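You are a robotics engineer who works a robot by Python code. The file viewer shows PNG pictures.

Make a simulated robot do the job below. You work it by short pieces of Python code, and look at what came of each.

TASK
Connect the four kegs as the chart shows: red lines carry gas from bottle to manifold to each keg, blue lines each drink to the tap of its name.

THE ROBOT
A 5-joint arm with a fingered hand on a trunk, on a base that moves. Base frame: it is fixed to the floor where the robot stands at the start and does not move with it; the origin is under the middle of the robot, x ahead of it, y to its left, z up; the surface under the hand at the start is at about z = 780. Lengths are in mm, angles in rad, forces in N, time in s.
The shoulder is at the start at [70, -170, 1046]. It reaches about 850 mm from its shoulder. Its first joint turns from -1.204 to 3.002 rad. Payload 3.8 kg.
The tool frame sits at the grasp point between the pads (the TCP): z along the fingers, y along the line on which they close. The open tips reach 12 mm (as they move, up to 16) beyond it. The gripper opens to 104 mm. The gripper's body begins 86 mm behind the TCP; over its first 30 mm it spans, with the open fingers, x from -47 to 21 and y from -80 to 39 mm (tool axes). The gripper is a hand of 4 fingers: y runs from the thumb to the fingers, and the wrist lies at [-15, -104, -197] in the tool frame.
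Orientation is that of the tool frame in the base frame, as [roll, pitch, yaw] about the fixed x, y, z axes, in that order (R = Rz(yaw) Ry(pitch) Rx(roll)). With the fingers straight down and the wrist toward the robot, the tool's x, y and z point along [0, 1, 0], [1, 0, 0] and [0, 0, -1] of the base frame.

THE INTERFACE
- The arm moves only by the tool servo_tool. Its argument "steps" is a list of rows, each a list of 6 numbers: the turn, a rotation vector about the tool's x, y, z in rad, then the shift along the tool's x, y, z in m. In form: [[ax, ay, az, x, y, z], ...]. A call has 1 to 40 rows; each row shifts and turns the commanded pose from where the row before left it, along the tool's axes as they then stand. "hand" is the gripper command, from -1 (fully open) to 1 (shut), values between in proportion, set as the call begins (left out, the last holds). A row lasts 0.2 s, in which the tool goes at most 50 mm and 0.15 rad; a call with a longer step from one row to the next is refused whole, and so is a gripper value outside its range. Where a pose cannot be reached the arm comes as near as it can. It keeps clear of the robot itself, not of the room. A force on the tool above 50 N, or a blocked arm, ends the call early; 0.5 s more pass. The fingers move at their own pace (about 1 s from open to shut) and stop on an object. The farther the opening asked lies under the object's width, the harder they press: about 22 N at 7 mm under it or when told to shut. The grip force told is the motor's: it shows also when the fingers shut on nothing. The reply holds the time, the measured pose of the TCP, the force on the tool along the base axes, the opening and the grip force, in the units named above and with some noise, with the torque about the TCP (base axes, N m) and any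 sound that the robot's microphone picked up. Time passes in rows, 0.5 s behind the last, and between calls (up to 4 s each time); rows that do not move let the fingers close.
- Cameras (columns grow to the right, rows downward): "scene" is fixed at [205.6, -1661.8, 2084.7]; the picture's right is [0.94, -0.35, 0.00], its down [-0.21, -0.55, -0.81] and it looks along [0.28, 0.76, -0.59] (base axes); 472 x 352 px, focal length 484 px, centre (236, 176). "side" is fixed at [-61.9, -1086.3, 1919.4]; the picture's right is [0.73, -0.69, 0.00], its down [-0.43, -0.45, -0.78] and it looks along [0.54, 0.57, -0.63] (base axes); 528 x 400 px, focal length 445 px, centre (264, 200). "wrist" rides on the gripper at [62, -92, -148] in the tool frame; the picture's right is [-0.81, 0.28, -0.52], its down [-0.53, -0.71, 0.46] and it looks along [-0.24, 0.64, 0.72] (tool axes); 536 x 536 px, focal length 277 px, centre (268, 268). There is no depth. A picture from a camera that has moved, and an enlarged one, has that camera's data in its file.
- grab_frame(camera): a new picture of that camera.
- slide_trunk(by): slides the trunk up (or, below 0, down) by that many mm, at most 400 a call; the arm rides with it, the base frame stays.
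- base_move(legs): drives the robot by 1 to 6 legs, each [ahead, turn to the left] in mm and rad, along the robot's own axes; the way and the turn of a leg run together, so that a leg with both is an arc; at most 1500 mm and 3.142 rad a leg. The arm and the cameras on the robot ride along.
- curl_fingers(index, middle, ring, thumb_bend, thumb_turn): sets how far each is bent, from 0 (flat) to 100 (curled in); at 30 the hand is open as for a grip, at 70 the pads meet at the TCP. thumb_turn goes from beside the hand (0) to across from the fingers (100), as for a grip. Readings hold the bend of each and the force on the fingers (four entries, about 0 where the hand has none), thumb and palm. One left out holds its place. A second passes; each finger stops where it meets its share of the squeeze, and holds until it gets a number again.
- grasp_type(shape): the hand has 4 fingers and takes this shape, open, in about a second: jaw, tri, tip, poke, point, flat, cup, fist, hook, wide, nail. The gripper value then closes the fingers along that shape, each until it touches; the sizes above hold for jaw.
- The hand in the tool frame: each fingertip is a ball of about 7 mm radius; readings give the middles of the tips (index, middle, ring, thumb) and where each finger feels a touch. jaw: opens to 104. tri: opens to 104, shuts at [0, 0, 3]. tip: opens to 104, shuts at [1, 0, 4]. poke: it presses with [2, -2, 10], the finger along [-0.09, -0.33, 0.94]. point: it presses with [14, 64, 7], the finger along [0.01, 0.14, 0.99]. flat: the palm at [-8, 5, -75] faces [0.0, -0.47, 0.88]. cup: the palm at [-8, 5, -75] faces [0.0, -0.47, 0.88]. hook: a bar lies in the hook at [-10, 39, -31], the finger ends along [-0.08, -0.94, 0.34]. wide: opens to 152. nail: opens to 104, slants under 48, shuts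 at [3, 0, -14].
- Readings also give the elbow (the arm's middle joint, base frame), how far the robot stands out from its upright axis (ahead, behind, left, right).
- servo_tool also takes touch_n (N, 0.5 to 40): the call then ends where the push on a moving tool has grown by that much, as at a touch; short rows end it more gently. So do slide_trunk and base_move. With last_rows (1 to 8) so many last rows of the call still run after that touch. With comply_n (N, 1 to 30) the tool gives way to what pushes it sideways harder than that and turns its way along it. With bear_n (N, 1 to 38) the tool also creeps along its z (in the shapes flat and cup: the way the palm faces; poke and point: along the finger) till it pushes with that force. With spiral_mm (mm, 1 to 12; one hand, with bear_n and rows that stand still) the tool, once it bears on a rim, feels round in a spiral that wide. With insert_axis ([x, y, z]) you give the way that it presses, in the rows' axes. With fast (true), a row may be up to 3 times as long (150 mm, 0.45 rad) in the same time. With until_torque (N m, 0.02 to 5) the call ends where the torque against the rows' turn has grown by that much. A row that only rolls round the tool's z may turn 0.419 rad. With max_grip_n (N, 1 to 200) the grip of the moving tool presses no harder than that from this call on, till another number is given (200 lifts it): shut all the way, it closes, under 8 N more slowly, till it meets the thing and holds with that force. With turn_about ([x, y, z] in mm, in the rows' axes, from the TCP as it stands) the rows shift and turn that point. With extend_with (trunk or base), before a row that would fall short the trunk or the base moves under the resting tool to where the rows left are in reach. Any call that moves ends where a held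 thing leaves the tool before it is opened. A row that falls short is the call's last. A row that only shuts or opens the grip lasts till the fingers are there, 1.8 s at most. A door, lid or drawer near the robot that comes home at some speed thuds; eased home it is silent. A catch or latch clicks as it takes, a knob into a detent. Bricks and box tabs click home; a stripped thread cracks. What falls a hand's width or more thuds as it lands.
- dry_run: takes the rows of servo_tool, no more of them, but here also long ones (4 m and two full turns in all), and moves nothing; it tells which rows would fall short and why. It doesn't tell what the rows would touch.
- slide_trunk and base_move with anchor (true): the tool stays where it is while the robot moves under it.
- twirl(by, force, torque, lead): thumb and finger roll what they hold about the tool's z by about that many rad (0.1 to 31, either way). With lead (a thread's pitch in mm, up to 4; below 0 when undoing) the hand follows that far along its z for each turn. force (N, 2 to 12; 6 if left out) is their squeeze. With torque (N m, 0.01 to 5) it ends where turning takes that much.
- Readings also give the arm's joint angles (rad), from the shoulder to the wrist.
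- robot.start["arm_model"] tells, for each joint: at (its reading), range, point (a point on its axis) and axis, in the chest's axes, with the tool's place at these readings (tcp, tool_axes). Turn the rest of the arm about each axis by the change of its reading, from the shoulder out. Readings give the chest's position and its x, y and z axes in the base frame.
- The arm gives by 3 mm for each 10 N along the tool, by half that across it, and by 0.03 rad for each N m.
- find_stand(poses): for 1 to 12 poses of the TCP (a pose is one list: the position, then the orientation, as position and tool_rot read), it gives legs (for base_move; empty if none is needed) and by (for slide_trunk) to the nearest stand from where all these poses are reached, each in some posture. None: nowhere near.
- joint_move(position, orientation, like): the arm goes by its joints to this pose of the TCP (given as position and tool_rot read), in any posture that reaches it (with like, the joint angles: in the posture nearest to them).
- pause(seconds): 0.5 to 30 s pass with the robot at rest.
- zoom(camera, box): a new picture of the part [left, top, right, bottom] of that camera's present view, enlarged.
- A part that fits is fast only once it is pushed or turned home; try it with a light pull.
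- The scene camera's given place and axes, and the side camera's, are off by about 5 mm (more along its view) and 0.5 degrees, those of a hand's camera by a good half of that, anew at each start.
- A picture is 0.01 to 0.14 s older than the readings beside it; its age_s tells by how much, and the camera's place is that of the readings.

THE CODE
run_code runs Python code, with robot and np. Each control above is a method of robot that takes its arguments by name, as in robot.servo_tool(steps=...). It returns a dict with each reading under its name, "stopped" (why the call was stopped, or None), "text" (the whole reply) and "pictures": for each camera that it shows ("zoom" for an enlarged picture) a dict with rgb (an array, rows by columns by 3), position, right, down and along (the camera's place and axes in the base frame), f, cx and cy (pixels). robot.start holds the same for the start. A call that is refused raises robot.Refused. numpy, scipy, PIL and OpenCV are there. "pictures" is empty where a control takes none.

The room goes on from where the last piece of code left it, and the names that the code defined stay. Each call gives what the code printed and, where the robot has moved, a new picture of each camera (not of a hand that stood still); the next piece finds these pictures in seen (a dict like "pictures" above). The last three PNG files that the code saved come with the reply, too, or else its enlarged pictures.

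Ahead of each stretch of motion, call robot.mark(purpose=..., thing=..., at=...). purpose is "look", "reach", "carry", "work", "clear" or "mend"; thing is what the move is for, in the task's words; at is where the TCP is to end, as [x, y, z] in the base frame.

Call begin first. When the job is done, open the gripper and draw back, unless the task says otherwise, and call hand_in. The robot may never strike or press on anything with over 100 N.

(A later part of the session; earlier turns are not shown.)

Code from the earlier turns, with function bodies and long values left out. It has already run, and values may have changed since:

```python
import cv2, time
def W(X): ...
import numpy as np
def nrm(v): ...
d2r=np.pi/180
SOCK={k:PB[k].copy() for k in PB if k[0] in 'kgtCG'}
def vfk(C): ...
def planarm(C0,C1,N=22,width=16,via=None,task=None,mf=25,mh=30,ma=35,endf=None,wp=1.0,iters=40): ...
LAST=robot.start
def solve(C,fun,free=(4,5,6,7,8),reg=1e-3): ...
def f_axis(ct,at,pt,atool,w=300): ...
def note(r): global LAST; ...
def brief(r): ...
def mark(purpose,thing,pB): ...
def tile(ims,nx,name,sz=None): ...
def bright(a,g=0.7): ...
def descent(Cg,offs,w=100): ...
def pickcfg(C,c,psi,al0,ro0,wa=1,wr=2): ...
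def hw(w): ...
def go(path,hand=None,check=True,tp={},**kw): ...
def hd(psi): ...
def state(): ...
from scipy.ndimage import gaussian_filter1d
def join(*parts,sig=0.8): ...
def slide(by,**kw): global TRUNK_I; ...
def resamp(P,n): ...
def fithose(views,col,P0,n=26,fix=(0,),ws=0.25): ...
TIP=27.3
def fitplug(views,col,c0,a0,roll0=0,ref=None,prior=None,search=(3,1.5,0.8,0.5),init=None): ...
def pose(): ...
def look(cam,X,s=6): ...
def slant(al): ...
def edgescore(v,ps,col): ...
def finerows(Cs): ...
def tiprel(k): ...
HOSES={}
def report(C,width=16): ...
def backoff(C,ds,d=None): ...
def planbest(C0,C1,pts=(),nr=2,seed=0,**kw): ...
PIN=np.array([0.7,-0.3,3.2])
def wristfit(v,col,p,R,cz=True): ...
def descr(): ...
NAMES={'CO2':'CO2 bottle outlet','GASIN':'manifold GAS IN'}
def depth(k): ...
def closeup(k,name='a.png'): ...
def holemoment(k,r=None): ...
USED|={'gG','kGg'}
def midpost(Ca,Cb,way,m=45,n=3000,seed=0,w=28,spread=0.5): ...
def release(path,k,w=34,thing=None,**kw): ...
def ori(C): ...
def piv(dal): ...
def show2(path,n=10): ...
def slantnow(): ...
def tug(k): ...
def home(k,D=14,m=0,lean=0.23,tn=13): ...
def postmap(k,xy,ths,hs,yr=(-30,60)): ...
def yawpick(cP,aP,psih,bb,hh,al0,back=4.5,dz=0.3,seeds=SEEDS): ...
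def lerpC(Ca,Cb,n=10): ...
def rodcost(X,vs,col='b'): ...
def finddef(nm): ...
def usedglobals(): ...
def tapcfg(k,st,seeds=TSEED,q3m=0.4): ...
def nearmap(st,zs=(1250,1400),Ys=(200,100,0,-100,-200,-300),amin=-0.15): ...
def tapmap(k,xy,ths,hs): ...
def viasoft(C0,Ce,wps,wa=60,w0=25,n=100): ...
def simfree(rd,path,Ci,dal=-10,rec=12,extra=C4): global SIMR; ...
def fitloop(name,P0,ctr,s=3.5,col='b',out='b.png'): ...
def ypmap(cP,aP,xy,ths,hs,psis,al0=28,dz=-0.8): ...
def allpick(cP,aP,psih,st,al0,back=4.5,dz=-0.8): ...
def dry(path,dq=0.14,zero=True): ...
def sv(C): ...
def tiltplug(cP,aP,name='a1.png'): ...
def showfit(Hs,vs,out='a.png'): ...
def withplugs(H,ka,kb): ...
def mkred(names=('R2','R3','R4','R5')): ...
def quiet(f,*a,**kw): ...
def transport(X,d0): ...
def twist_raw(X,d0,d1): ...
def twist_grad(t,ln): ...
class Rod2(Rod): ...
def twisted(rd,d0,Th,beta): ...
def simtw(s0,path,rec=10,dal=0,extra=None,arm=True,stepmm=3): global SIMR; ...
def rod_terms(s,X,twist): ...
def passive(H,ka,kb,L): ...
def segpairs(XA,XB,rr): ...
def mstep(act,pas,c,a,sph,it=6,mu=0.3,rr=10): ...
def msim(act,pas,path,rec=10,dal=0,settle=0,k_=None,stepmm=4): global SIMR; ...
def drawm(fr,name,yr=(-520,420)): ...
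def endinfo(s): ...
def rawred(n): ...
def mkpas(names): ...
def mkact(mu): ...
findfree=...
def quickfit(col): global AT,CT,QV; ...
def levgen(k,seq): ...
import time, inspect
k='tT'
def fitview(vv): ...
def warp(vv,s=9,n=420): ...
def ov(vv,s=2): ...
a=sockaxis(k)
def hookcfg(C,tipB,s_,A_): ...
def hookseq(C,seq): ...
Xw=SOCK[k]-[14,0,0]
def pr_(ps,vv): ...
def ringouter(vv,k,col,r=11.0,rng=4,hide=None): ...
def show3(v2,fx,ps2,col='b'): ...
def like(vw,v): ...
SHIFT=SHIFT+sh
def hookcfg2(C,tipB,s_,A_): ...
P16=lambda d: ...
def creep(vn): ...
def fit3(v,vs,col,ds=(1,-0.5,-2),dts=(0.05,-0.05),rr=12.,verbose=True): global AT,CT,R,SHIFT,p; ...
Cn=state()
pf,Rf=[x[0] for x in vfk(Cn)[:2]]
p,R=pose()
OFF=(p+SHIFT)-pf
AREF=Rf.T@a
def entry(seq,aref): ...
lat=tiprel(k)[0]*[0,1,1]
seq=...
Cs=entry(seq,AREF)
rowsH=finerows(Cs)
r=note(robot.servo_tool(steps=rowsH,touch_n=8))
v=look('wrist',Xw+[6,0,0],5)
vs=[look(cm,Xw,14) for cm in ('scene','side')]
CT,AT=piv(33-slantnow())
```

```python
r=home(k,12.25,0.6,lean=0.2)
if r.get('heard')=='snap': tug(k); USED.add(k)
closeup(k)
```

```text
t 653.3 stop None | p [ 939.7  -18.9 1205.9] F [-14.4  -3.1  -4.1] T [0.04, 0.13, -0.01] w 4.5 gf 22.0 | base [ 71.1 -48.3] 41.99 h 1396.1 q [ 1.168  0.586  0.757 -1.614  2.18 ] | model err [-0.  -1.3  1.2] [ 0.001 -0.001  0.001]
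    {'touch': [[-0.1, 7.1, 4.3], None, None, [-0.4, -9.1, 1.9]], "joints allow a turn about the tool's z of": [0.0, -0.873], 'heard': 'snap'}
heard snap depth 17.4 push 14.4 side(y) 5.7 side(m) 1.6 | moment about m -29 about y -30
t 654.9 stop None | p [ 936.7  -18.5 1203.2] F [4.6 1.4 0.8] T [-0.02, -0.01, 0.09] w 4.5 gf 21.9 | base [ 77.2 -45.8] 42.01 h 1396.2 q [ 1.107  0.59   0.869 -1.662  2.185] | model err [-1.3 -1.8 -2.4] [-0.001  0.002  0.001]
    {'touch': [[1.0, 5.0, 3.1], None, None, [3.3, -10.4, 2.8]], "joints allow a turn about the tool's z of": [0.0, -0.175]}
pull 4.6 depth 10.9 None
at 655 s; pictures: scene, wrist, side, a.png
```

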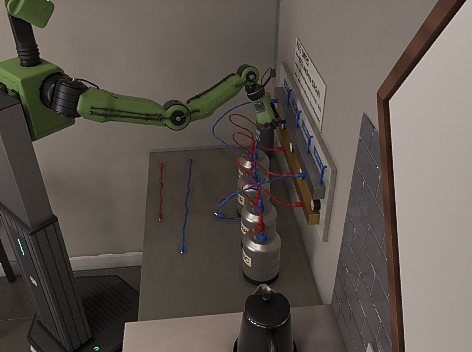

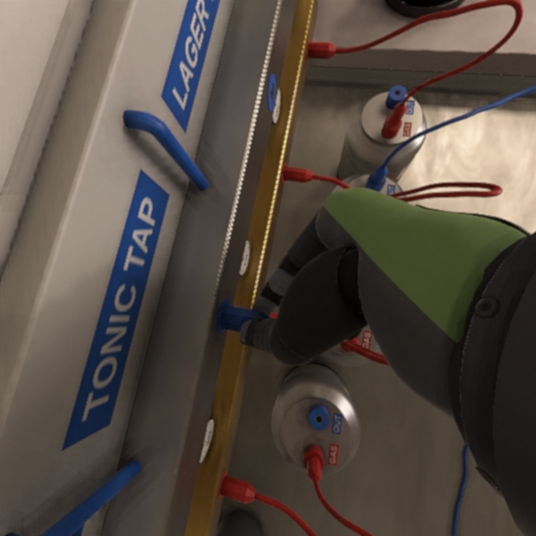

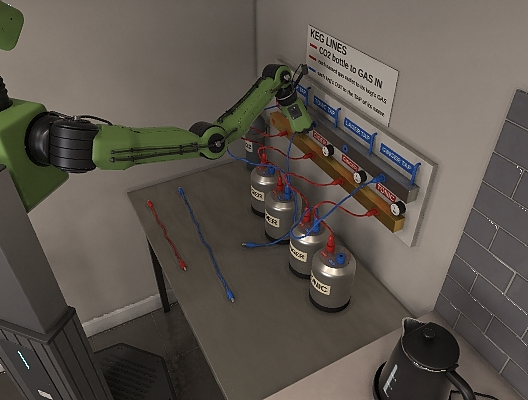

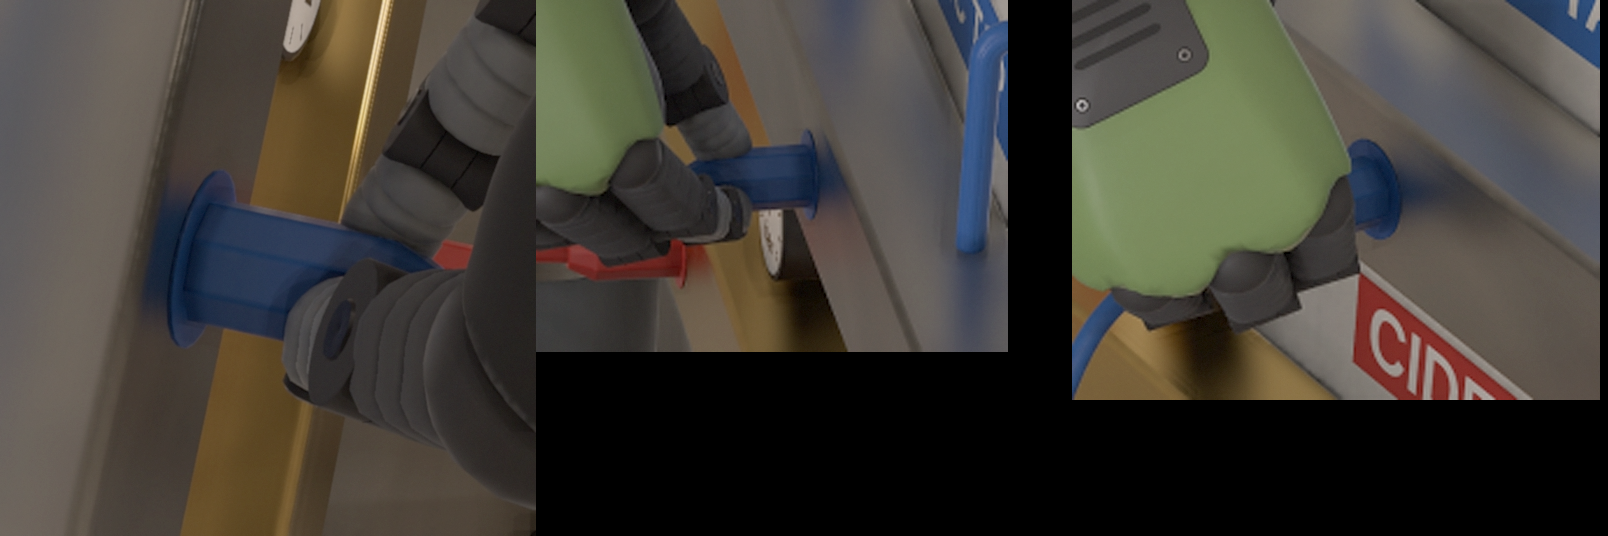

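```python
SHIFT=np.zeros(3)
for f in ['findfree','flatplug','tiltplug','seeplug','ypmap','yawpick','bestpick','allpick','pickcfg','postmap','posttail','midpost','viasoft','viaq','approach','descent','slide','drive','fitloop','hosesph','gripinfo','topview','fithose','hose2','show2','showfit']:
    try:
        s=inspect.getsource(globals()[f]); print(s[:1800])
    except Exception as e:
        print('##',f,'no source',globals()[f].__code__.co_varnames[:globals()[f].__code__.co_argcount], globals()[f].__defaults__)
print(HOSES.keys())
```

```text
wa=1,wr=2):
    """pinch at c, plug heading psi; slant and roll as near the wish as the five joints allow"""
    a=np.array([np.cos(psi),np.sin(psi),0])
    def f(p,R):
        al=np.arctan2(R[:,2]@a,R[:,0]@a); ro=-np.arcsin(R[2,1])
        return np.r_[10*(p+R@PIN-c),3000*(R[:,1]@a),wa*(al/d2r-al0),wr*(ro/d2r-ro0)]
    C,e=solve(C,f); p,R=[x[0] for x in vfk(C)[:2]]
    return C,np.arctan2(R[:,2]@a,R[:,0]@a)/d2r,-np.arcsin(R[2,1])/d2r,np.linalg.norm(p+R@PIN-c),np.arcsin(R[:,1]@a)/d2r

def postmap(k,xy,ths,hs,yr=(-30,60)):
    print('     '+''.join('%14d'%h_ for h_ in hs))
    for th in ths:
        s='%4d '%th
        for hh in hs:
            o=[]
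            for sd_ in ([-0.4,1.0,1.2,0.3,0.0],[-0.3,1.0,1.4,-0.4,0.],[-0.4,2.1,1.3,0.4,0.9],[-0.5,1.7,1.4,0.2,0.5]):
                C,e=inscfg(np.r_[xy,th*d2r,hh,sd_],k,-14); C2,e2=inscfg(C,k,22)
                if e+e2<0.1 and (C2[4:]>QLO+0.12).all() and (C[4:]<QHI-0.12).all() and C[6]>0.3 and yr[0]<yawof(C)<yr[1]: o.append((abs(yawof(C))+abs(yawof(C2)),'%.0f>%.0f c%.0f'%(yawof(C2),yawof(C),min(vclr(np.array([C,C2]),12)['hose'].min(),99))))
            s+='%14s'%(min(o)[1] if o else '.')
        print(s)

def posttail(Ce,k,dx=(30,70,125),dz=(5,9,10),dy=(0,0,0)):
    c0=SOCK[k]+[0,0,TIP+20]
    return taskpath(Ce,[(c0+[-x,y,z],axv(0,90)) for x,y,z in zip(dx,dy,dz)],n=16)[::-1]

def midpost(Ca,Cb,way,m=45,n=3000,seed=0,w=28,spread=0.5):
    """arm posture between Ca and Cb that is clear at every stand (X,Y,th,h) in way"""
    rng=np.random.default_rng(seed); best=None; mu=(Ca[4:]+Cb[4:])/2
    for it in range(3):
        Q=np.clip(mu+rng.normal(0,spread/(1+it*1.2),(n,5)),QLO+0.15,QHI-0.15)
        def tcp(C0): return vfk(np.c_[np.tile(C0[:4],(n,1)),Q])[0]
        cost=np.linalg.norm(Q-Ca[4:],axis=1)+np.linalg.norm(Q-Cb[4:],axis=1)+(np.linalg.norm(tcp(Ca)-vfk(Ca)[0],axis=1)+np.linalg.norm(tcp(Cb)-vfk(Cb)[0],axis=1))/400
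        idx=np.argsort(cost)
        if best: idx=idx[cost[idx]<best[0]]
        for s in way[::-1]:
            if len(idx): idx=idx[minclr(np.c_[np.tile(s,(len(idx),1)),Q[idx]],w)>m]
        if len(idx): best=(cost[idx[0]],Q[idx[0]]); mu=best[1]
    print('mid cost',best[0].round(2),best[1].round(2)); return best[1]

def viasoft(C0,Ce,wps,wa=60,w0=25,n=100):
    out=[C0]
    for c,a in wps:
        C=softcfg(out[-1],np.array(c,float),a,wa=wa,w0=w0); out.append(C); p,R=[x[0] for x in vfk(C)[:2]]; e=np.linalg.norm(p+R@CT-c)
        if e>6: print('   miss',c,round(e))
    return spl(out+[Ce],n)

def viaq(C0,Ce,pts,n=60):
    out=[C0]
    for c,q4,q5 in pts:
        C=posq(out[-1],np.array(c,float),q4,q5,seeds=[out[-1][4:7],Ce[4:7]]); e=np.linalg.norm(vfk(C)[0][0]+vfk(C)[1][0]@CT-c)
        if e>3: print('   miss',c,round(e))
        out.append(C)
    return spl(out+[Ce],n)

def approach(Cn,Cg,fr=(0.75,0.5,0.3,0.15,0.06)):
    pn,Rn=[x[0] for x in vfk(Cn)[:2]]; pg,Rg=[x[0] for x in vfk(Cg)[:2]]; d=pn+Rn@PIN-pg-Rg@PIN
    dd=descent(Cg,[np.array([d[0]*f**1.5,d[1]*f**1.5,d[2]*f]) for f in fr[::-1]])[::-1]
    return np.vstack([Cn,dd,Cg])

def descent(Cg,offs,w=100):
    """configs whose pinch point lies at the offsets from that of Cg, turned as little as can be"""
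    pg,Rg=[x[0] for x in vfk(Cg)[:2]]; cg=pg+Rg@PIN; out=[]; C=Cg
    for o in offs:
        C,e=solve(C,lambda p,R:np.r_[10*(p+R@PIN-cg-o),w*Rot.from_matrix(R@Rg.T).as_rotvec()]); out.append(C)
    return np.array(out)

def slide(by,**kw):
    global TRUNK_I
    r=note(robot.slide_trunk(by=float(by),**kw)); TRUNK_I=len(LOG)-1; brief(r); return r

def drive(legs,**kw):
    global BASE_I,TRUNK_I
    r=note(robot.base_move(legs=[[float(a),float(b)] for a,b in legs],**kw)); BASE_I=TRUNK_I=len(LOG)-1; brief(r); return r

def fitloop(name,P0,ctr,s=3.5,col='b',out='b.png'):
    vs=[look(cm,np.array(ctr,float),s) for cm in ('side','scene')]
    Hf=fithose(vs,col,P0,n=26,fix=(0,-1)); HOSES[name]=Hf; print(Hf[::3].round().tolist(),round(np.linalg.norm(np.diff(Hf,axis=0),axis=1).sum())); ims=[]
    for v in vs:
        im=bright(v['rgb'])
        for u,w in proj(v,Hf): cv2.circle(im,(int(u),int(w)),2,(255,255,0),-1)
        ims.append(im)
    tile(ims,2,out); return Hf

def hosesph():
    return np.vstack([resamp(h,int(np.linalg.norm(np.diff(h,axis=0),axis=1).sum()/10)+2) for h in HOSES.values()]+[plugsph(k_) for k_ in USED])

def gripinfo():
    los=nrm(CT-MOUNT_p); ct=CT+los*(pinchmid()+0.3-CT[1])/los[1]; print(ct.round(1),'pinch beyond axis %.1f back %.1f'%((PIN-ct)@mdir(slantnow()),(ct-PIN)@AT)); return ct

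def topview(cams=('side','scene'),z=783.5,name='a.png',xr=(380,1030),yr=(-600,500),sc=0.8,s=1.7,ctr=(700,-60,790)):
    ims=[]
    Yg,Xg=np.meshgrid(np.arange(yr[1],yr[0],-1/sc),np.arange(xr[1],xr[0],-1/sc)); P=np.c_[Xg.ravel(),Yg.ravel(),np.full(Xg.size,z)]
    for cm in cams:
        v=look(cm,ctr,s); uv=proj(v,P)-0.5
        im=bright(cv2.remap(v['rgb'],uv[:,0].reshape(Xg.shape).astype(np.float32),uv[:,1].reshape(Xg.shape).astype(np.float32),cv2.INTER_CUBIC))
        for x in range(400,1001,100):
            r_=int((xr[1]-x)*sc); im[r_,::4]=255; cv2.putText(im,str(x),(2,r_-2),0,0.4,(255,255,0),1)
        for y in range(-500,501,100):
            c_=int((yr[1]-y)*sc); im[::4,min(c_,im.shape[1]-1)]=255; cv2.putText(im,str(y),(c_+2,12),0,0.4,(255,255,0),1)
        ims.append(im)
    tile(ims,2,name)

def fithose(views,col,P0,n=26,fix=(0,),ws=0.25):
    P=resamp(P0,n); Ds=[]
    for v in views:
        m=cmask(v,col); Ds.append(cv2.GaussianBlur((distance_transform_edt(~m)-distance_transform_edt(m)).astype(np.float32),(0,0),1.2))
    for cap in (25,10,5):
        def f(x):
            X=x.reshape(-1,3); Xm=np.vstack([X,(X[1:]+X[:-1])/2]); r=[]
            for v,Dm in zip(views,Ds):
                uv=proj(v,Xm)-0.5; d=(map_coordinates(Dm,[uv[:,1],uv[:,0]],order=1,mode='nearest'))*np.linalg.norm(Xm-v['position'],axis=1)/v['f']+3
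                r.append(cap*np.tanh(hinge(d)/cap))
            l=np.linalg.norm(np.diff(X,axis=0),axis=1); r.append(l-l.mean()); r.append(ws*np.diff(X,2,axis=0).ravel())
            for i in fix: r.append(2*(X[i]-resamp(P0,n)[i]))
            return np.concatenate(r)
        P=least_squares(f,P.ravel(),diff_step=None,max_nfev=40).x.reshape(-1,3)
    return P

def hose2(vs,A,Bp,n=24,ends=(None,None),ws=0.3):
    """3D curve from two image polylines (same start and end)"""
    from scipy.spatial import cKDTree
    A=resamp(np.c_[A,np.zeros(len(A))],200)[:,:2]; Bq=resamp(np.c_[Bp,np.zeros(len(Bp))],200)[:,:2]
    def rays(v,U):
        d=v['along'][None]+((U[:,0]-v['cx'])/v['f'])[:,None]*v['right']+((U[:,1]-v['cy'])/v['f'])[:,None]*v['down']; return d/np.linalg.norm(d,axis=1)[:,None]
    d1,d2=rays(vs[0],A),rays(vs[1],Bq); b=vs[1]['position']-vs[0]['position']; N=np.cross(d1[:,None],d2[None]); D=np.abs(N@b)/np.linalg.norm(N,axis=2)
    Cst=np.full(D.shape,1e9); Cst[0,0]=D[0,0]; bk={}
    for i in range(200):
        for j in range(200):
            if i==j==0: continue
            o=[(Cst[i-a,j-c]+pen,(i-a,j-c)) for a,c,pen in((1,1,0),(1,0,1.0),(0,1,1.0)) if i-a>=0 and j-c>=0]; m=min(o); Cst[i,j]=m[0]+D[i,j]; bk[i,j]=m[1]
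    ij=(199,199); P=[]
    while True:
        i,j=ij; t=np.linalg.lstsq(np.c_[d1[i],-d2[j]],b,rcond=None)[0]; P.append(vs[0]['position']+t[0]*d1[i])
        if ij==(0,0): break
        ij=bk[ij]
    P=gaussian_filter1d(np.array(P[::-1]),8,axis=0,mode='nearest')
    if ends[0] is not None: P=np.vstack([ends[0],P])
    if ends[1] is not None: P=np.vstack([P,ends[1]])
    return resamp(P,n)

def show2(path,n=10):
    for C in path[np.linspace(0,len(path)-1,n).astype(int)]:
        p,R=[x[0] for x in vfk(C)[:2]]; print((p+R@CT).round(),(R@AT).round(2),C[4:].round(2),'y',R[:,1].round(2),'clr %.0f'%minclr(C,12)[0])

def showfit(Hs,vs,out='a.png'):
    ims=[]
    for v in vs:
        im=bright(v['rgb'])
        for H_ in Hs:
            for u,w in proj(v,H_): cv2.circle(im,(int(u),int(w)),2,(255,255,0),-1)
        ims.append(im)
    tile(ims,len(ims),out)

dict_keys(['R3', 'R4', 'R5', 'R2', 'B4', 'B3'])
at 655 s; pictures: none, as the robot has not moved
```

```python
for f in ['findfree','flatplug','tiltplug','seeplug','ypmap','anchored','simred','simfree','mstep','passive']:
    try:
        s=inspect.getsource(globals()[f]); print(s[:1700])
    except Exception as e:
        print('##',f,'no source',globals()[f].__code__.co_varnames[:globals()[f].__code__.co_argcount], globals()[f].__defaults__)
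vs=[look(cm,np.array([760,-20,960]),2.6) for cm in ('side','scene')]
vz=[look(cm,np.array([725,-45,790]),10) for cm in ('side','scene')]
tile([bright(x['rgb']) for x in vs+vz],2,'a.png')
```

```text
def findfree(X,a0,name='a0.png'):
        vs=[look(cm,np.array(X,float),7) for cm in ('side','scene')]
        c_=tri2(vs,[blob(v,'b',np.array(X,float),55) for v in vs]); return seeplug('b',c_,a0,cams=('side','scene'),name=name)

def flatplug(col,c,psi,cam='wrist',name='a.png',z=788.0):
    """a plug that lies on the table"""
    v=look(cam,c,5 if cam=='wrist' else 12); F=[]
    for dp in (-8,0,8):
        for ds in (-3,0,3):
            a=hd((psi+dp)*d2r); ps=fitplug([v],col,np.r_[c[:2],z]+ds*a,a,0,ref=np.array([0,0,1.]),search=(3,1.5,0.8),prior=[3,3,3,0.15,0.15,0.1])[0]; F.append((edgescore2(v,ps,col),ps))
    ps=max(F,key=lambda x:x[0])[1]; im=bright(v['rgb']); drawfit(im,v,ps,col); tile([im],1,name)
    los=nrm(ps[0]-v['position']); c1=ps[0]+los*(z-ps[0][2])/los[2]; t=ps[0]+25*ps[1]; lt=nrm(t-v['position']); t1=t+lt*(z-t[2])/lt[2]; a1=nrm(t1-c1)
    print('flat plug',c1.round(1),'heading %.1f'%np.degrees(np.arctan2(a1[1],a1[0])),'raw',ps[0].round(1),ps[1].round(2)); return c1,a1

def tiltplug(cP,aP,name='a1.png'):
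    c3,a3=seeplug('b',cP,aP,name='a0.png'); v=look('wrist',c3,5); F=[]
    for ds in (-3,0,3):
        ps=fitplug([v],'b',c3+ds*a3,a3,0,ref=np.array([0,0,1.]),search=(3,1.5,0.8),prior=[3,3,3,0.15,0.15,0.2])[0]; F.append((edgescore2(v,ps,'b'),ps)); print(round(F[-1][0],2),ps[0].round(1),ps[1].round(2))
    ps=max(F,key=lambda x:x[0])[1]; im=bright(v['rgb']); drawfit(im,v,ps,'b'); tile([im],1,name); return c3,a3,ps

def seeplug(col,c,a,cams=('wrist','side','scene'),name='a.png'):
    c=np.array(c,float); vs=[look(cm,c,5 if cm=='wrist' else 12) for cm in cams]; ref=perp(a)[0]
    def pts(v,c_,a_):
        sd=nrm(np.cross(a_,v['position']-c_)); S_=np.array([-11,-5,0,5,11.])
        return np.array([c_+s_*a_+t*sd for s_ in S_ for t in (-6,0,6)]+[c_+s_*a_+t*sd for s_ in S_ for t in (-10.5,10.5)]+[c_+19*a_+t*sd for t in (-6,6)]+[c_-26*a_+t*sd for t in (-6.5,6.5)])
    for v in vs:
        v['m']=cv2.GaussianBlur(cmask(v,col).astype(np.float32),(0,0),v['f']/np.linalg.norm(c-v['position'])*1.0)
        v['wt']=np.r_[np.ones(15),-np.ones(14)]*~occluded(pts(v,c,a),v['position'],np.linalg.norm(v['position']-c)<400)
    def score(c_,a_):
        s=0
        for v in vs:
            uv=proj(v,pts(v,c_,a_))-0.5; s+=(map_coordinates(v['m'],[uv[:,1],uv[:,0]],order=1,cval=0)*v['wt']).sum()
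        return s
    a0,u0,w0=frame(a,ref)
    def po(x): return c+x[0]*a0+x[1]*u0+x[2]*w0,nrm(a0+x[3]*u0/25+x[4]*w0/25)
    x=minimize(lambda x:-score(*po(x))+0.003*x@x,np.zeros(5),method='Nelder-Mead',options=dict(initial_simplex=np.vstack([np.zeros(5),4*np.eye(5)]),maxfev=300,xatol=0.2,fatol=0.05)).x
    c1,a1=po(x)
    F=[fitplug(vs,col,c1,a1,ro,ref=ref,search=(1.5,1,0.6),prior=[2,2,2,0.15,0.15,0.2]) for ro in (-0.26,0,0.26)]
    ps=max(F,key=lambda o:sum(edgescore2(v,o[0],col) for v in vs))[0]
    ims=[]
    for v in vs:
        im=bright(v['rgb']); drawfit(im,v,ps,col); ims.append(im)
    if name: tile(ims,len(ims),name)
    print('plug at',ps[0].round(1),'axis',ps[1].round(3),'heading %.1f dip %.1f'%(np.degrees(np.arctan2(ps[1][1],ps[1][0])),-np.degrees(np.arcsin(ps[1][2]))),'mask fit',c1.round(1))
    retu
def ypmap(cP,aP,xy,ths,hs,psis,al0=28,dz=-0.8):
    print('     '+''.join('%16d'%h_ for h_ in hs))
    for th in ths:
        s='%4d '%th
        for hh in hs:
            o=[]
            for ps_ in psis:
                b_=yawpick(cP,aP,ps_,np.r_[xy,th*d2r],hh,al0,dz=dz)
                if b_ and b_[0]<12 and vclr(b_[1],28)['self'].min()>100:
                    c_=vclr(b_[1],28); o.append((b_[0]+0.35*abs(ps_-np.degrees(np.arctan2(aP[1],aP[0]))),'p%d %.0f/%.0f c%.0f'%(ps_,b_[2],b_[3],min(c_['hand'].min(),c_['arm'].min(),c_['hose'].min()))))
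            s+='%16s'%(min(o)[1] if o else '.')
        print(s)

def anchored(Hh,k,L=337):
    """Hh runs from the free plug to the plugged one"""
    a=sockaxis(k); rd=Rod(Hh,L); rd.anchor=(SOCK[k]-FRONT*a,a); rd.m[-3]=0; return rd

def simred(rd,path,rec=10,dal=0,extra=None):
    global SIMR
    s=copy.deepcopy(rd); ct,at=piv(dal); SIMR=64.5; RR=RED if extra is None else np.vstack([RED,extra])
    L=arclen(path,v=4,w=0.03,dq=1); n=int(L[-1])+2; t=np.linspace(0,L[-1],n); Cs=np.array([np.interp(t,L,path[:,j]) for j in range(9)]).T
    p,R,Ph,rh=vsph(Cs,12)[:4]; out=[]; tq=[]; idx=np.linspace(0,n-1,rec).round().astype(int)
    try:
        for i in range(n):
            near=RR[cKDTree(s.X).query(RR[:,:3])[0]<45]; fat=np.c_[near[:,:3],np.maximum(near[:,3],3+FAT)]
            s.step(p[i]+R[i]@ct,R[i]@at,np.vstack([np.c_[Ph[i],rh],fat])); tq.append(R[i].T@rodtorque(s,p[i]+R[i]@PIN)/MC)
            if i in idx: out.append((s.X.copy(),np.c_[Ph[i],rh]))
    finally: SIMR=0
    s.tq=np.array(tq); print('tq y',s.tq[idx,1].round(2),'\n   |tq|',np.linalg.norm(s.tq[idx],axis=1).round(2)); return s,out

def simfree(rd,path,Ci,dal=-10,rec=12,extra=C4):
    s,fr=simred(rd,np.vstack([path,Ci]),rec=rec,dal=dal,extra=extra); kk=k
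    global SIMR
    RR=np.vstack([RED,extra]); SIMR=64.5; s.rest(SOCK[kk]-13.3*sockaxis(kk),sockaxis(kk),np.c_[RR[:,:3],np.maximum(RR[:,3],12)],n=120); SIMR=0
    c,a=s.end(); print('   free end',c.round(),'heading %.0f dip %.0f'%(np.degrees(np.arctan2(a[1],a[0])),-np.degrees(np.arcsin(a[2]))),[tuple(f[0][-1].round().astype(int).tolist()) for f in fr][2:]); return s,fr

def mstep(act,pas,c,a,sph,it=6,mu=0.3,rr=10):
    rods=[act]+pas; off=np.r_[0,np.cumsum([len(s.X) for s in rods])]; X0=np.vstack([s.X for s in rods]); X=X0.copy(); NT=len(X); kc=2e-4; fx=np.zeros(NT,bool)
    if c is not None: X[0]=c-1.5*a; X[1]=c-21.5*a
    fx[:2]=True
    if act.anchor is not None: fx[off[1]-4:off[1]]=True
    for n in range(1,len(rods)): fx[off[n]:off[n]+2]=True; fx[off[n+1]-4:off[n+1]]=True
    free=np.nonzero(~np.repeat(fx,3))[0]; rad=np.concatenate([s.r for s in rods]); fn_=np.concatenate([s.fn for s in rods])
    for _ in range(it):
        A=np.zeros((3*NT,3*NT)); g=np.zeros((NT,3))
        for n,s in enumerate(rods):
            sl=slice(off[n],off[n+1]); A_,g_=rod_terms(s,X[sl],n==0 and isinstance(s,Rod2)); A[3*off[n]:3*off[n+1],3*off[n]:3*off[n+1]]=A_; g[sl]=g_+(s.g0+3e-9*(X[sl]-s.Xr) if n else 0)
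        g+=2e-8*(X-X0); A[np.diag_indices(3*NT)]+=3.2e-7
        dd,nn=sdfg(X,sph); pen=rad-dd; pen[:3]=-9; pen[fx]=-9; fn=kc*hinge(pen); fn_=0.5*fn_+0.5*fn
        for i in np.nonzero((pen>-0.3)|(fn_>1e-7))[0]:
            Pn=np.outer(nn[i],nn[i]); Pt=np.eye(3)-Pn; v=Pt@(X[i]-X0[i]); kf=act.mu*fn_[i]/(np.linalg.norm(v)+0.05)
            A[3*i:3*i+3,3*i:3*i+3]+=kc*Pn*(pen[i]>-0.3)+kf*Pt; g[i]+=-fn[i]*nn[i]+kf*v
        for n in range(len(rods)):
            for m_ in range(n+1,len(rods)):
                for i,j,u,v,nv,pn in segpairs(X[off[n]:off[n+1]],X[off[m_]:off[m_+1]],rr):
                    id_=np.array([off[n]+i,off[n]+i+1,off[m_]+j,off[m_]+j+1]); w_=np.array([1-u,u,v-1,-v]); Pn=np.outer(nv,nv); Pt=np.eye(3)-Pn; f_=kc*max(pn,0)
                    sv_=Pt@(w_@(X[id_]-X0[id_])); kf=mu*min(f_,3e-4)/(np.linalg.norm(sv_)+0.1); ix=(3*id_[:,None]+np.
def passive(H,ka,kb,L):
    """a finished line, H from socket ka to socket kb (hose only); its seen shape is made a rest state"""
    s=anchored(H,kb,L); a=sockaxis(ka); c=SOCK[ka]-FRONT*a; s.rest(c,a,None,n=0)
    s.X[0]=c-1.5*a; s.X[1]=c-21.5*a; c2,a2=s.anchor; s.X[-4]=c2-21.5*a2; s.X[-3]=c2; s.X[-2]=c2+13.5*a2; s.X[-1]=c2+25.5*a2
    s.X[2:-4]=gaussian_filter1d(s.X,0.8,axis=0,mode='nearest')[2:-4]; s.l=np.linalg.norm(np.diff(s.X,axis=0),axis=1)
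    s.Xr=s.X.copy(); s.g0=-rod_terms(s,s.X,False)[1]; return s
at 655 s; pictures: a.png
```

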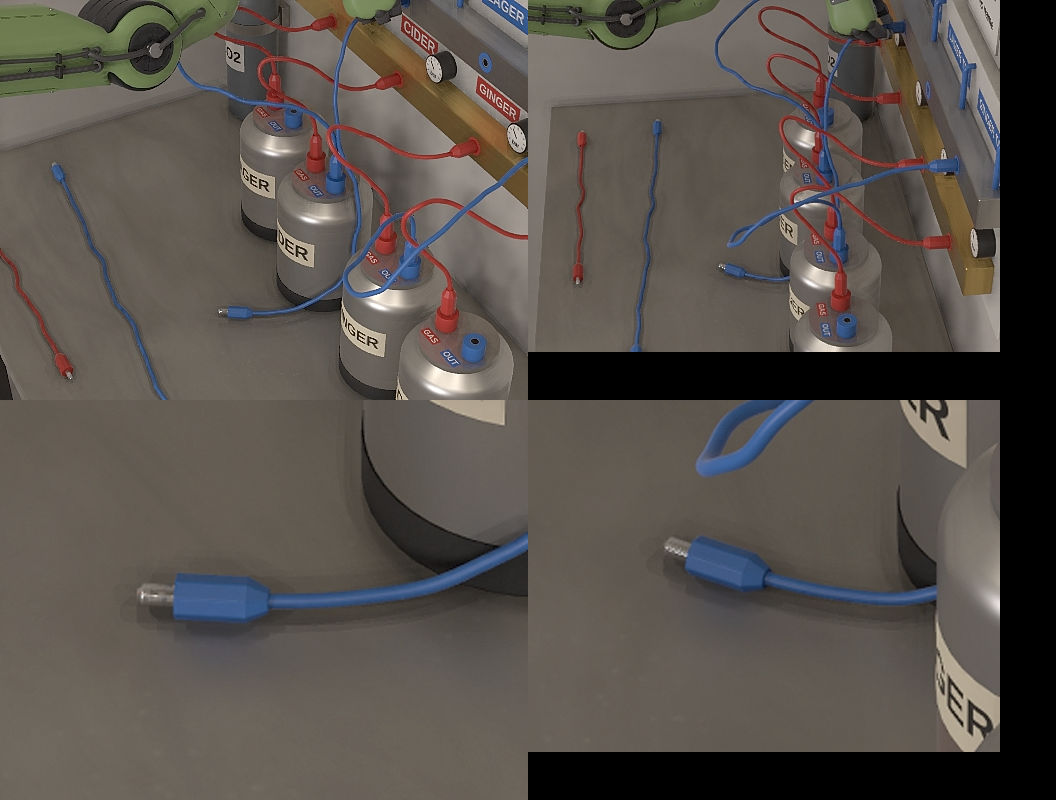

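```python
cP,aP=findfree([720,-45,790],hd(135*d2r))
vh=[look(cm,np.array([830,-50,990]),3.2) for cm in ('side','scene')]
tile([cv2.resize(bright(x['rgb']),None,fx=1.5,fy=1.5,interpolation=cv2.INTER_CUBIC) for x in vh],2,'b.png')
for n_,h_ in HOSES.items(): print(n_,h_[::4].round().tolist())
```

```text
plug at [708.9 -36.5 791.1] axis [-0.802  0.595 -0.06 ] heading 143.4 dip 3.4 mask fit [708.4 -36.6 791.3]
R3 [[963.0, -186.0, 1084.0], [878.0, -172.0, 1091.0], [822.0, -149.0, 1128.0], [770.0, -162.0, 1142.0], [810.0, -183.0, 1091.0], [842.0, -187.0, 1027.0]]
R4 [[962.0, -355.0, 1083.0], [879.0, -352.0, 1105.0], [825.0, -337.0, 1150.0], [766.0, -323.0, 1147.0], [797.0, -327.0, 1087.0], [830.0, -334.0, 1027.0]]
R5 [[964.0, 154.0, 1084.0], [879.0, 158.0, 1096.0], [821.0, 170.0, 1136.0], [776.0, 168.0, 1120.0], [834.0, 158.0, 1082.0], [872.0, 153.0, 1026.0]]
R2 [[964.0, -16.0, 1084.0], [879.0, -16.0, 1098.0], [826.0, -14.0, 1147.0], [770.0, 3.0, 1148.0], [810.0, 1.0, 1090.0], [848.0, -2.0, 1027.0]]
B4 [[848.0, -53.0, 1027.0], [805.0, -47.0, 1105.0], [733.0, -4.0, 1122.0], [700.0, 77.0, 1118.0], [741.0, 144.0, 1151.0], [819.0, 166.0, 1187.0], [907.0, 157.0, 1201.0]]
B3 [[842.0, -239.0, 1027.0], [791.0, -260.0, 1090.0], [710.0, -305.0, 1081.0], [684.0, -380.0, 1124.0], [731.0, -401.0, 1182.0], [818.0, -376.0, 1196.0], [905.0, -355.0, 1202.0]]
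at 655 s; pictures: a0.png, b.png
```

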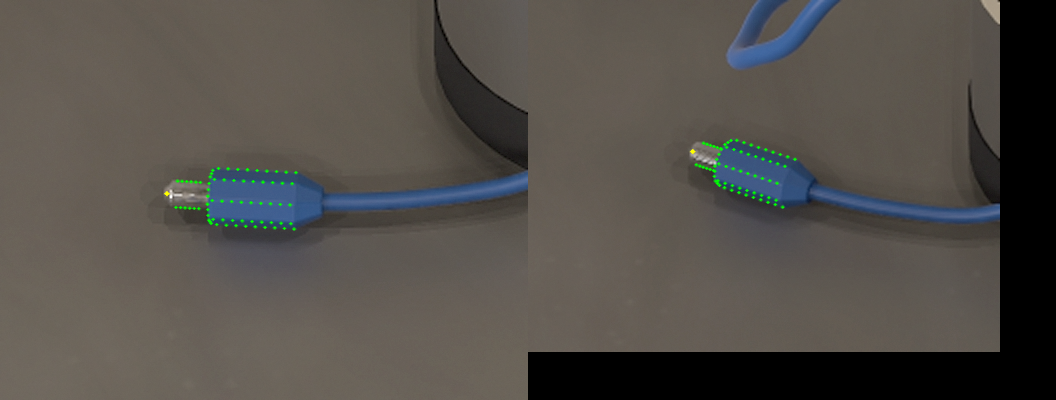

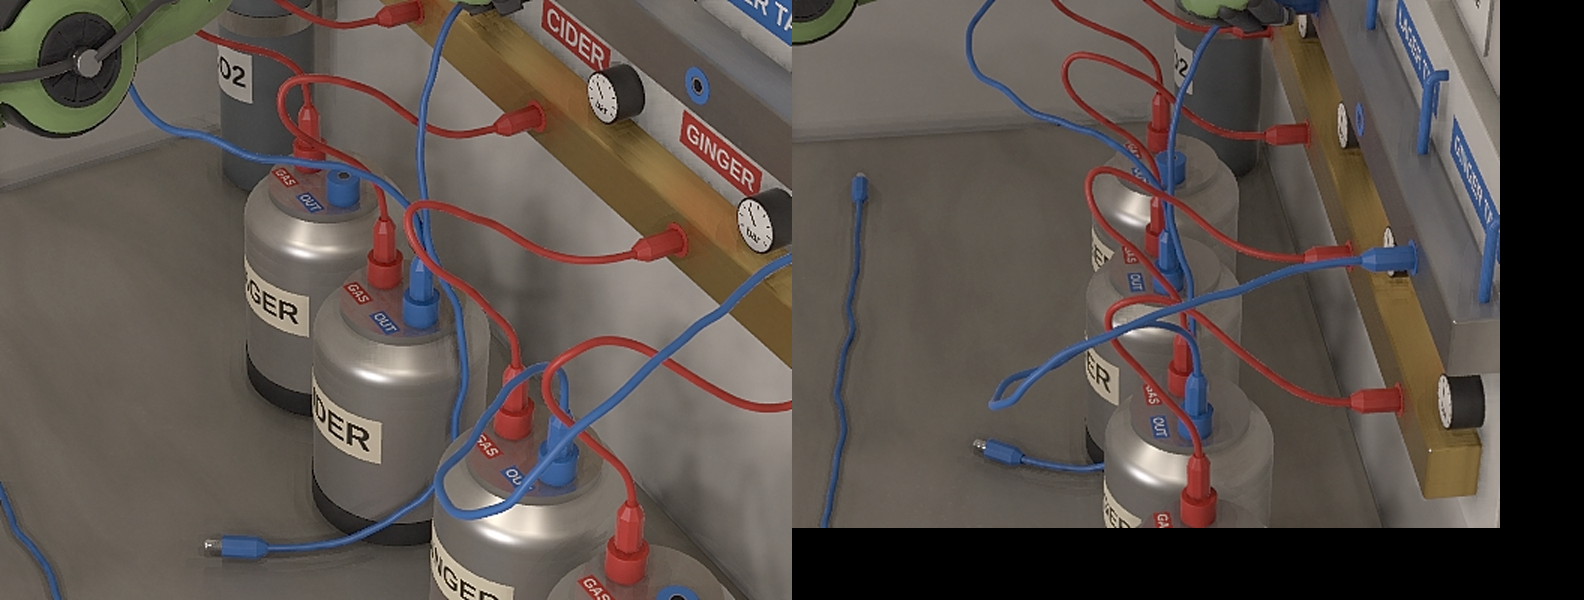

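```python
P0=np.array([cP-26*aP,[770,-78,800],[815,-100,840],[835,-98,900],[840,-90,970],[848,-65,1040],[855,-45,1120],[880,-25,1180],[925,-16,1203]])
H1=fithose(vh,'b',P0,n=26,fix=(0,-1)); print(H1[::2].round().tolist(),np.linalg.norm(np.diff(H1,axis=0),axis=1).sum())
showfit([H1],vh,'a.png')
Cn=state(); xy=Cn[:2]
for al0 in (38,28):
    print('al0',al0); ypmap(cP,aP,xy,(24,30,36,42,48),(1000,1060,1120,1180,1240),(123,133,143),al0=al0,dz=0.3)
```

```text
[[730.0, -52.0, 793.0], [760.0, -81.0, 807.0], [794.0, -101.0, 828.0], [833.0, -105.0, 854.0], [864.0, -103.0, 888.0], [865.0, -89.0, 933.0], [864.0, -78.0, 977.0], [843.0, -67.0, 1012.0], [846.0, -61.0, 1054.0], [850.0, -45.0, 1093.0], [856.0, -35.0, 1133.0], [873.0, -24.0, 1170.0], [903.0, -14.0, 1197.0]] 551.8722481977821
al0 38
                 1000            1060            1120            1180            1240
  24                .               .               .               .               .
  30                .               .               .               .               .
  36   p123 36/-0 c15               .               .               .               .
  42  p143 36/-0 c-17   p133 35/-0 c2               .               .               .
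  48                .  p143 41/0 c-31   p133 37/-0 c2               .               .
al0 28
                 1000            1060            1120            1180            1240
  24                .               .               .               .               .
  30                .               .               .               .               .
  36     p133 27/0 c3   p123 21/1 c14               .               .               .
  42   p143 36/0 c-17   p143 27/0 c-7   p123 24/0 c15               .               .
  48                .               .   p143 28/0 c-8  p123 21/-1 c16               .
at 655 s; pictures: a.png
```

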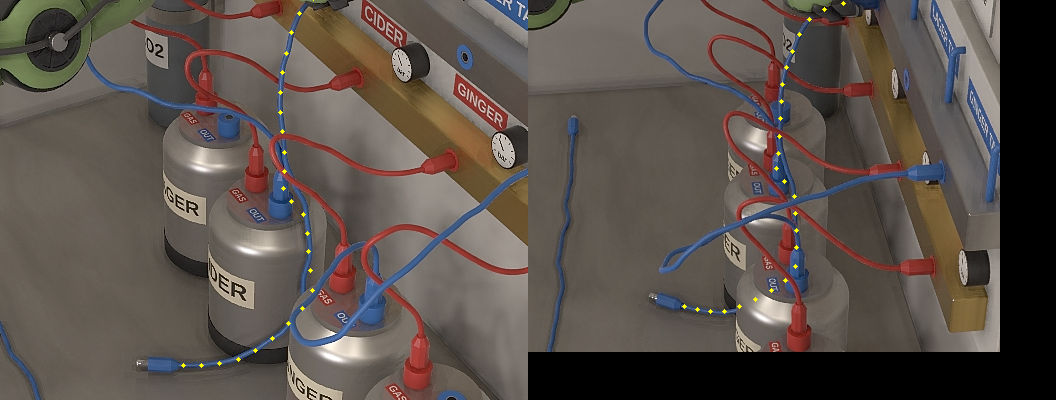

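```python
H1[:,0]=np.minimum(H1[:,0],np.interp(H1[:,2],[790,860,1000,1100,1203],[830,838,842,856,930])); H1=resamp(gaussian_filter1d(H1,0.7,axis=0,mode='nearest'),26); print(np.linalg.norm(np.diff(H1,axis=0),axis=1).sum())
for th in (38,42):
  for hh in (1020,1050,1080,1110):
    for ps_ in (128,133):
        b_=yawpick(cP,aP,ps_,np.r_[xy,th*d2r],hh,36,dz=0.8)
        if b_ and b_[0]<14: print(th,hh,ps_,'al %.0f ro %.1f'%b_[2:],b_[1][4:].round(2),report(b_[1],26),'sv %.2f'%sv(b_[1]))
AT=slant(38); CT=PIN+4.5*AT; k='kTo'
postmap(k,xy,(24,28,32,36,40),(1040,1100,1160,1220,1280))
```

```text
518.5489649394193
38 1020 128 al 35 ro -0.0 [-0.62  1.95  1.57  0.51  2.39] fing 4@0 hand 9@0 arm 28@0 body 216@0 self 258@0 cam 90@0 hose 78@0 jlim 0.53 sv 0.48
38 1020 133 al 30 ro -0.0 [-0.65  2.    1.55  0.54  2.33] fing 4@0 hand 3@0 arm 24@0 body 216@0 self 254@0 cam 90@0 hose 75@0 jlim 0.51 sv 0.48
38 1050 128 al 28 ro 0.1 [-0.69  1.99  1.62  0.37  2.33] fing 4@0 hand 9@0 arm 42@0 body 233@0 self 256@0 cam 90@0 hose 78@0 jlim 0.47 sv 0.46
38 1050 133 al 24 ro 0.3 [-0.7   2.04  1.61  0.4   2.27] fing 4@0 hand 3@0 arm 40@0 body 233@0 self 253@0 cam 90@0 hose 77@0 jlim 0.45 sv 0.46
42 1020 128 al 49 ro 0.7 [-0.58  1.75  1.42  0.75  2.44] fing 4@0 hand -0@0 arm 1@0 body 217@0 self 268@0 cam 90@0 hose 81@0 jlim 0.56 sv 0.53
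42 1020 133 al 43 ro 0.3 [-0.61  1.82  1.41  0.77  2.37] fing 4@0 hand -3@0 arm -5@0 body 217@0 self 265@0 cam 88@0 hose 68@0 jlim 0.54 sv 0.53
42 1050 128 al 42 ro 0.3 [-0.64  1.78  1.47  0.62  2.36] fing 4@0 hand 8@0 arm 11@0 body 234@0 self 267@0 cam 90@0 hose 79@0 jlim 0.51 sv 0.51
42 1050 133 al 37 ro 0.0 [-0.67  1.84  1.46  0.64  2.29] fing 4@0 hand 2@0 arm 7@0 body 234@0 self 264@0 cam 90@0 hose 71@0 jlim 0.49 sv 0.51
42 1080 128 al 34 ro -0.1 [-0.7   1.81  1.53  0.47  2.28] fing 4@0 hand 9@0 arm 27@0 body 253@0 self 266@0 cam 90@0 hose 72@0 jlim 0.46 sv 0.48
42 1080 133 al 30 ro -0.1 [-0.72  1.87  1.52  0.49  2.21] fing 4@0 hand 3@0 arm 25@0 body 253@0 self 263@0 cam 90@0 hose 69@0 jlim 0.43 sv 0.48
42 1110 128 al 25 ro 0.1 [-0.77  1.87  1.61  0.27  2.21] fing 4@0 hand 9@0 arm 51@0 body 273@0 self 263@0 cam 90@0 hose 77@0 jlim 0.38 sv 0.45
               1040          1100          1160          1220          1280
  24         1>1 c9       1>0 c10      -1>-5 c5   -8>-20 c-15             .
  28        7>8 c15       9>8 c16       8>5 c15      3>-1 c12   -6>-18 c-11
  32      11>13 c18     13>13 c19     13>12 c18      10>7 c15      4>-2 c12
  36      13>15 c19     16>16 c20     16>15 c19     14>12 c18      10>5 c15
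  40              .             .     17>17 c20     16>14 c19      13>9 c16
at 655 s; pictures: none, as the robot has not moved
```

```python
HOSES['B1']=H1
hh=1068; b_=yawpick(cP,aP,131,Cn[:3],hh,36,back=3.5,dz=0.8); Cg=b_[1]; print(b_[2:],report(Cg,25))
Chov=descent(Cg,[np.array([-7,0,33.])])[0]; print(report(Chov,25),ori(Chov))
Cb=backoff(Cn,[10,25,45]); 
way=[np.r_[Cn[:3],h_] for h_ in np.linspace(Cn[3],hh,8)]
qm=midpost(Cb[-1],Chov,way,m=40)
Cm0=np.r_[Cn[:4],qm]; Cm1=np.r_[Cn[:3],hh,qm]; print(vfk(Cm0)[0].round(),vfk(Cm1)[0].round(),ori(Cm1))
pa=planbest(Cb[-1],Cm0,width=28,nr=1); pb=planbest(Cm1,Chov,width=26,nr=1,mh=15,mf=15)
pathA=join(np.vstack([Cn,Cb[:-1]]),pa); print(report(pathA[6:],28),min(sv(C) for C in pathA)); print(report(pb,26),min(sv(C) for C in pb))
CT=PIN.copy(); show2(pathA,8); show2(pb,6)
```

```text
(np.float64(34.8110158851721), np.float64(-0.041088823645238706)) fing 4@0 hand 5@0 arm 19@0 body 245@0 self 265@0 cam 90@0 hose -2@0 jlim 0.46
fing 5@0 hand 3@0 arm 8@0 body 245@0 self 264@0 cam 88@0 hose 24@0 jlim 0.50 psi 136 al 40 ro 1
mid cost 4.59 [-0.48  1.54  1.6   0.81  2.38]
[[ 633.   -4. 1177.]] [[633.  -4. 849.]] psi 135 al 64 ro -6
costs [26101, 26101]
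costs [1262, 1338]
fing 24@16 hand 91@11 arm 184@0 body 390@0 self 211@16 cam 86@83 hose 24@69 jlim 0.23 0.2952269945900285
fing 5@21 hand 3@21 arm 8@21 body 245@0 self 264@21 cam 86@0 hose 24@21 jlim 0.50 0.5093235610708523
[ 938.  -18. 1203.] [ 1.    0.01 -0.09] [ 1.11  0.59  0.87 -1.66  2.18] y [-0.04 -0.84 -0.55] clr 14
[ 924.  -34. 1235.] [0.99 0.1  0.09] [ 0.91  0.65  1.25 -1.7   2.15] y [ 0.13 -0.89 -0.44] clr 32
[ 924.  -23. 1238.] [0.86 0.35 0.37] [ 0.63  0.72  1.51 -1.37  2.12] y [ 0.45 -0.86 -0.23] clr 28
[ 903.   -7. 1236.] [0.59 0.62 0.52] [ 0.35  0.84  1.65 -0.95  2.13] y [ 0.71 -0.71  0.04] clr 41
[ 864.   11. 1225.] [0.25 0.81 0.52] [ 0.11  1.    1.69 -0.51  2.16] y [ 0.87 -0.43  0.25] clr 48
[ 801.   24. 1209.] [-0.14  0.88  0.45] [-0.11  1.19  1.66 -0.02  2.22] y [ 0.93 -0.03  0.35] clr 46
[ 720.   20. 1192.] [-0.48  0.79  0.39] [-0.3   1.38  1.62  0.43  2.29] y [0.87 0.38 0.3 ] clr 39
[ 631.   -2. 1176.] [-0.67  0.61  0.43] [-0.48  1.54  1.6   0.81  2.38] y [0.71 0.7  0.1 ] clr 68
[631.  -2. 849.] [-0.67  0.61  0.43] [-0.48  1.54  1.6   0.81  2.38] y [0.71 0.7  0.1 ] clr 46
[650.  -6. 838.] [-0.67  0.66  0.34] [-0.5   1.58  1.59  0.75  2.33] y [0.73 0.68 0.11] clr 41
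[669. -11. 828.] [-0.67  0.7   0.25] [-0.52  1.61  1.57  0.68  2.29] y [0.74 0.66 0.12] clr 29
[687. -18. 822.] [-0.67  0.72  0.15] [-0.55  1.66  1.55  0.64  2.25] y [0.74 0.66 0.13] clr 18
[699. -28. 822.] [-0.7   0.71  0.06] [-0.58  1.73  1.51  0.66  2.23] y [0.71 0.69 0.11] clr 9
[705. -39. 825.] [-0.71  0.7   0.03] [-0.65  1.85  1.44  0.74  2.31] y [ 0.7   0.72 -0.01] clr 3
at 655 s; pictures: none, as the robot has not moved
```

```python
del HOSES['B1']
for o_ in ([-7,0,33],[-16,0,33],[-16,-8,33],[-24,0,33],[-12,-12,33],[-20,-10,30]):
    C=descent(Cg,[np.array(o_,float)])[0]; print(o_,report(C,25),ori(C))
Chov=descent(Cg,[np.array([-18,-4,32.])])[0]
HOSES['B1']=H1
pb=planbest(Cm1,Chov,width=26,nr=1,mh=12,mf=15); print(report(pb,26)); print(dry(pathA))
```

```text
[-7, 0, 33] fing 5@0 hand 3@0 arm 8@0 body 245@0 self 264@0 cam 88@0 hose 54@0 jlim 0.50 psi 136 al 40 ro 1
[-16, 0, 33] fing 10@0 hand 6@0 arm 8@0 body 245@0 self 264@0 cam 86@0 hose 55@0 jlim 0.50 psi 137 al 41 ro 1
[-16, -8, 33] fing 13@0 hand 1@0 arm 5@0 body 245@0 self 265@0 cam 84@0 hose 52@0 jlim 0.50 psi 138 al 42 ro 1
[-24, 0, 33] fing 14@0 hand 9@0 arm 9@0 body 245@0 self 265@0 cam 85@0 hose 57@0 jlim 0.50 psi 138 al 42 ro 1
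[-12, -12, 33] fing 13@0 hand -2@0 arm 3@0 body 245@0 self 265@0 cam 83@0 hose 50@0 jlim 0.49 psi 137 al 42 ro 1
[-20, -10, 30] fing 17@0 hand 3@0 arm 5@0 body 245@0 self 265@0 cam 83@0 hose 54@0 jlim 0.49 psi 138 al 42 ro 1
costs [861, 868]
fing 13@21 hand 5@21 arm 7@21 body 245@0 self 265@21 cam 85@21 hose 22@21 jlim 0.50
ok 25
at 655 s; pictures: scene, wrist, side
```

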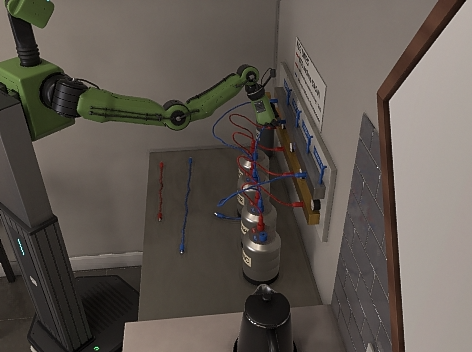

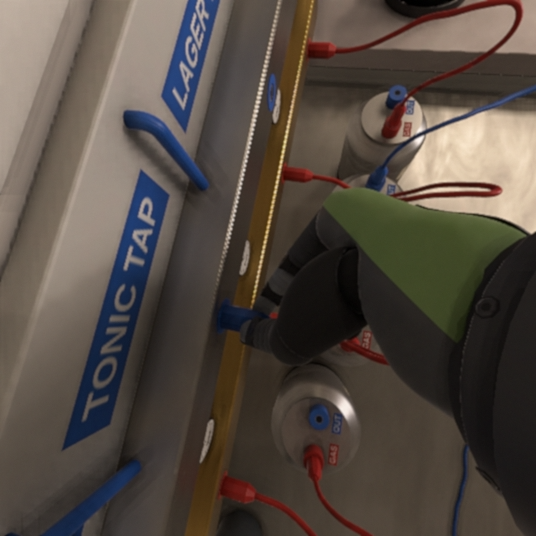

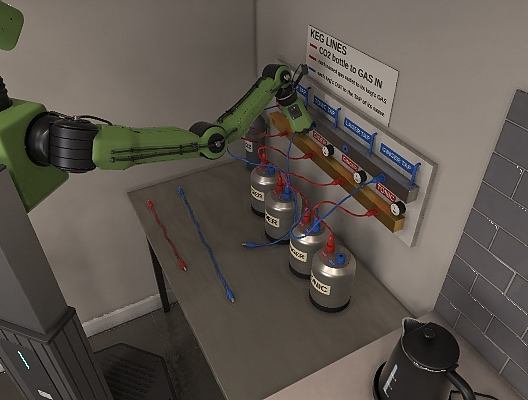

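```python
del HOSES['B1']
for hh in (1068,1080):
    b_=yawpick(cP,aP,130,Cn[:3],hh,36,back=3.5,dz=0.8); Cg=b_[1]; print(hh,np.round(b_[2:],1),report(Cg,25))
    for o_ in ([-6,4,30],[-14,8,30],[-20,10,28]):
        for ps_ in (126,130):
            C,al,ro,e,ey=pickcfg(Cg,cP-3.5*aP+o_,ps_*d2r,36,0,wa=1,wr=1.2); print('   ',o_,report(C,25)[:32],ori(C))
HOSES['B1']=H1
```

```text
1068 [35.7 -0. ] fing 4@0 hand 6@0 arm 19@0 body 245@0 self 265@0 cam 90@0 hose 72@0 jlim 0.47
    [-6, 4, 30] fing 12@0 hand 11@0 arm 14@0 bod psi 126 al 48 ro 2
    [-6, 4, 30] fing 10@0 hand 7@0 arm 13@0 body psi 130 al 44 ro 1
    [-14, 8, 30] fing 18@0 hand 16@0 arm 17@0 bod psi 126 al 50 ro 3
    [-14, 8, 30] fing 13@0 hand 11@0 arm 16@0 bod psi 130 al 46 ro 1
    [-20, 10, 28] fing 22@0 hand 20@0 arm 21@0 bod psi 126 al 52 ro 3
    [-20, 10, 28] fing 17@0 hand 15@0 arm 18@0 bod psi 130 al 47 ro 2
1080 [32.6 -0.1] fing 4@0 hand 7@0 arm 27@0 body 253@0 self 265@0 cam 90@0 hose 71@0 jlim 0.45
    [-6, 4, 30] fing 13@0 hand 13@0 arm 21@0 bod psi 126 al 45 ro 2
    [-6, 4, 30] fing 10@0 hand 8@0 arm 19@0 body psi 130 al 41 ro 1
    [-14, 8, 30] fing 19@0 hand 17@0 arm 23@0 bod psi 126 al 47 ro 2
    [-14, 8, 30] fing 13@0 hand 12@0 arm 23@0 bod psi 130 al 43 ro 1
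    [-20, 10, 28] fing 22@0 hand 20@0 arm 26@0 bod psi 126 al 48 ro 2
    [-20, 10, 28] fing 17@0 hand 15@0 arm 25@0 bod psi 130 al 44 ro 1
at 655 s; pictures: none, as the robot has not moved
```

```python
hh=1074; Cg=yawpick(cP,aP,130,Cn[:3],hh,36,back=3.5,dz=0.8)[1]
Chov=pickcfg(Cg,cP-3.5*aP+[-12,7,30],129*d2r,36,0,wa=1,wr=1.2)[0]
r=release(pathA,'tT',w=28)
if r and not r['stopped']:
    mark('reach','the free plug of the Tonic drink line',vfk(Chov)[0][0])
    r=slide(hh-state()[3])
    if not r['stopped']:
        Cn=state(); Chov[:4]=Cn[:4]; Chov=pickcfg(Chov,cP-3.5*aP+[-12,7,30],129*d2r,36,0,wa=1,wr=1.2)[0]
        pb=planarm(Cn,Chov,width=26,mh=14,mf=15)[0]; print(report(pb,26)); r=go(pb,hand=hw(26))
        vw=look('wrist',cP,5); vz=[look(cm,cP,10) for cm in ('side','scene')]; tile([bright(x['rgb']) for x in [vw]+vz],3,'a.png')
```

```text
t 662.1 stop None | p [ 631.8   -3.4 1178.1] F [ 0.3 -0.7  0.8] T [0.01, -0.01, -0.01] w 30.1 gf 0.0 | base [ 74.1 -47.7] 42.0 h 1397.8 q [-0.485  1.538  1.6    0.815  2.377] | model err [-0.8  0.4 -0.4] [ 0.     0.002 -0.   ]
    {"joints allow a turn about the tool's z of": [0.0, 0.0]}
   rows 25 dq [ 2.224 -0.    -0.003 -0.001  0.    -0.003]
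t 666.3 stop None | p [633.3  -3.  855. ] F [0.2 0.4 0.1] T [0.02, -0.03, 0.01] w 30.1 gf 0.1 | base [ 75.4 -48.5] 42.0 h 1072.5 q [-0.482  1.539  1.6    0.819  2.381] | model err [-0.2  1.1  0. ] [-0.002 -0.002 -0.001]
fing 14@21 hand 12@21 arm 18@21 body 248@0 self 267@21 cam 85@0 hose 18@21 jlim 0.53
t 667.7 stop None | p [702.6 -32.9 822.6] F [-0.4 -0.2  0.4] T [0.03, 0.0, 0.0] w 25.1 gf 0.0 | base [ 75.3 -48.5] 42.0 h 1072.5 q [-0.623  1.768  1.487  0.661  2.393] | model err [-0.   1.6 -0.9] [ 0.002  0.001 -0.001]
    {"joints allow a turn about the tool's z of": [0.0, 0.0]}
   rows 5 miss [ 0.8  0.6 -0.4] [ 0.22  0.1  -0.07] dq [-0.017  0.001 -0.001 -0.002  0.003  0.   ]
at 668 s; pictures: scene, wrist, side, a.png
```

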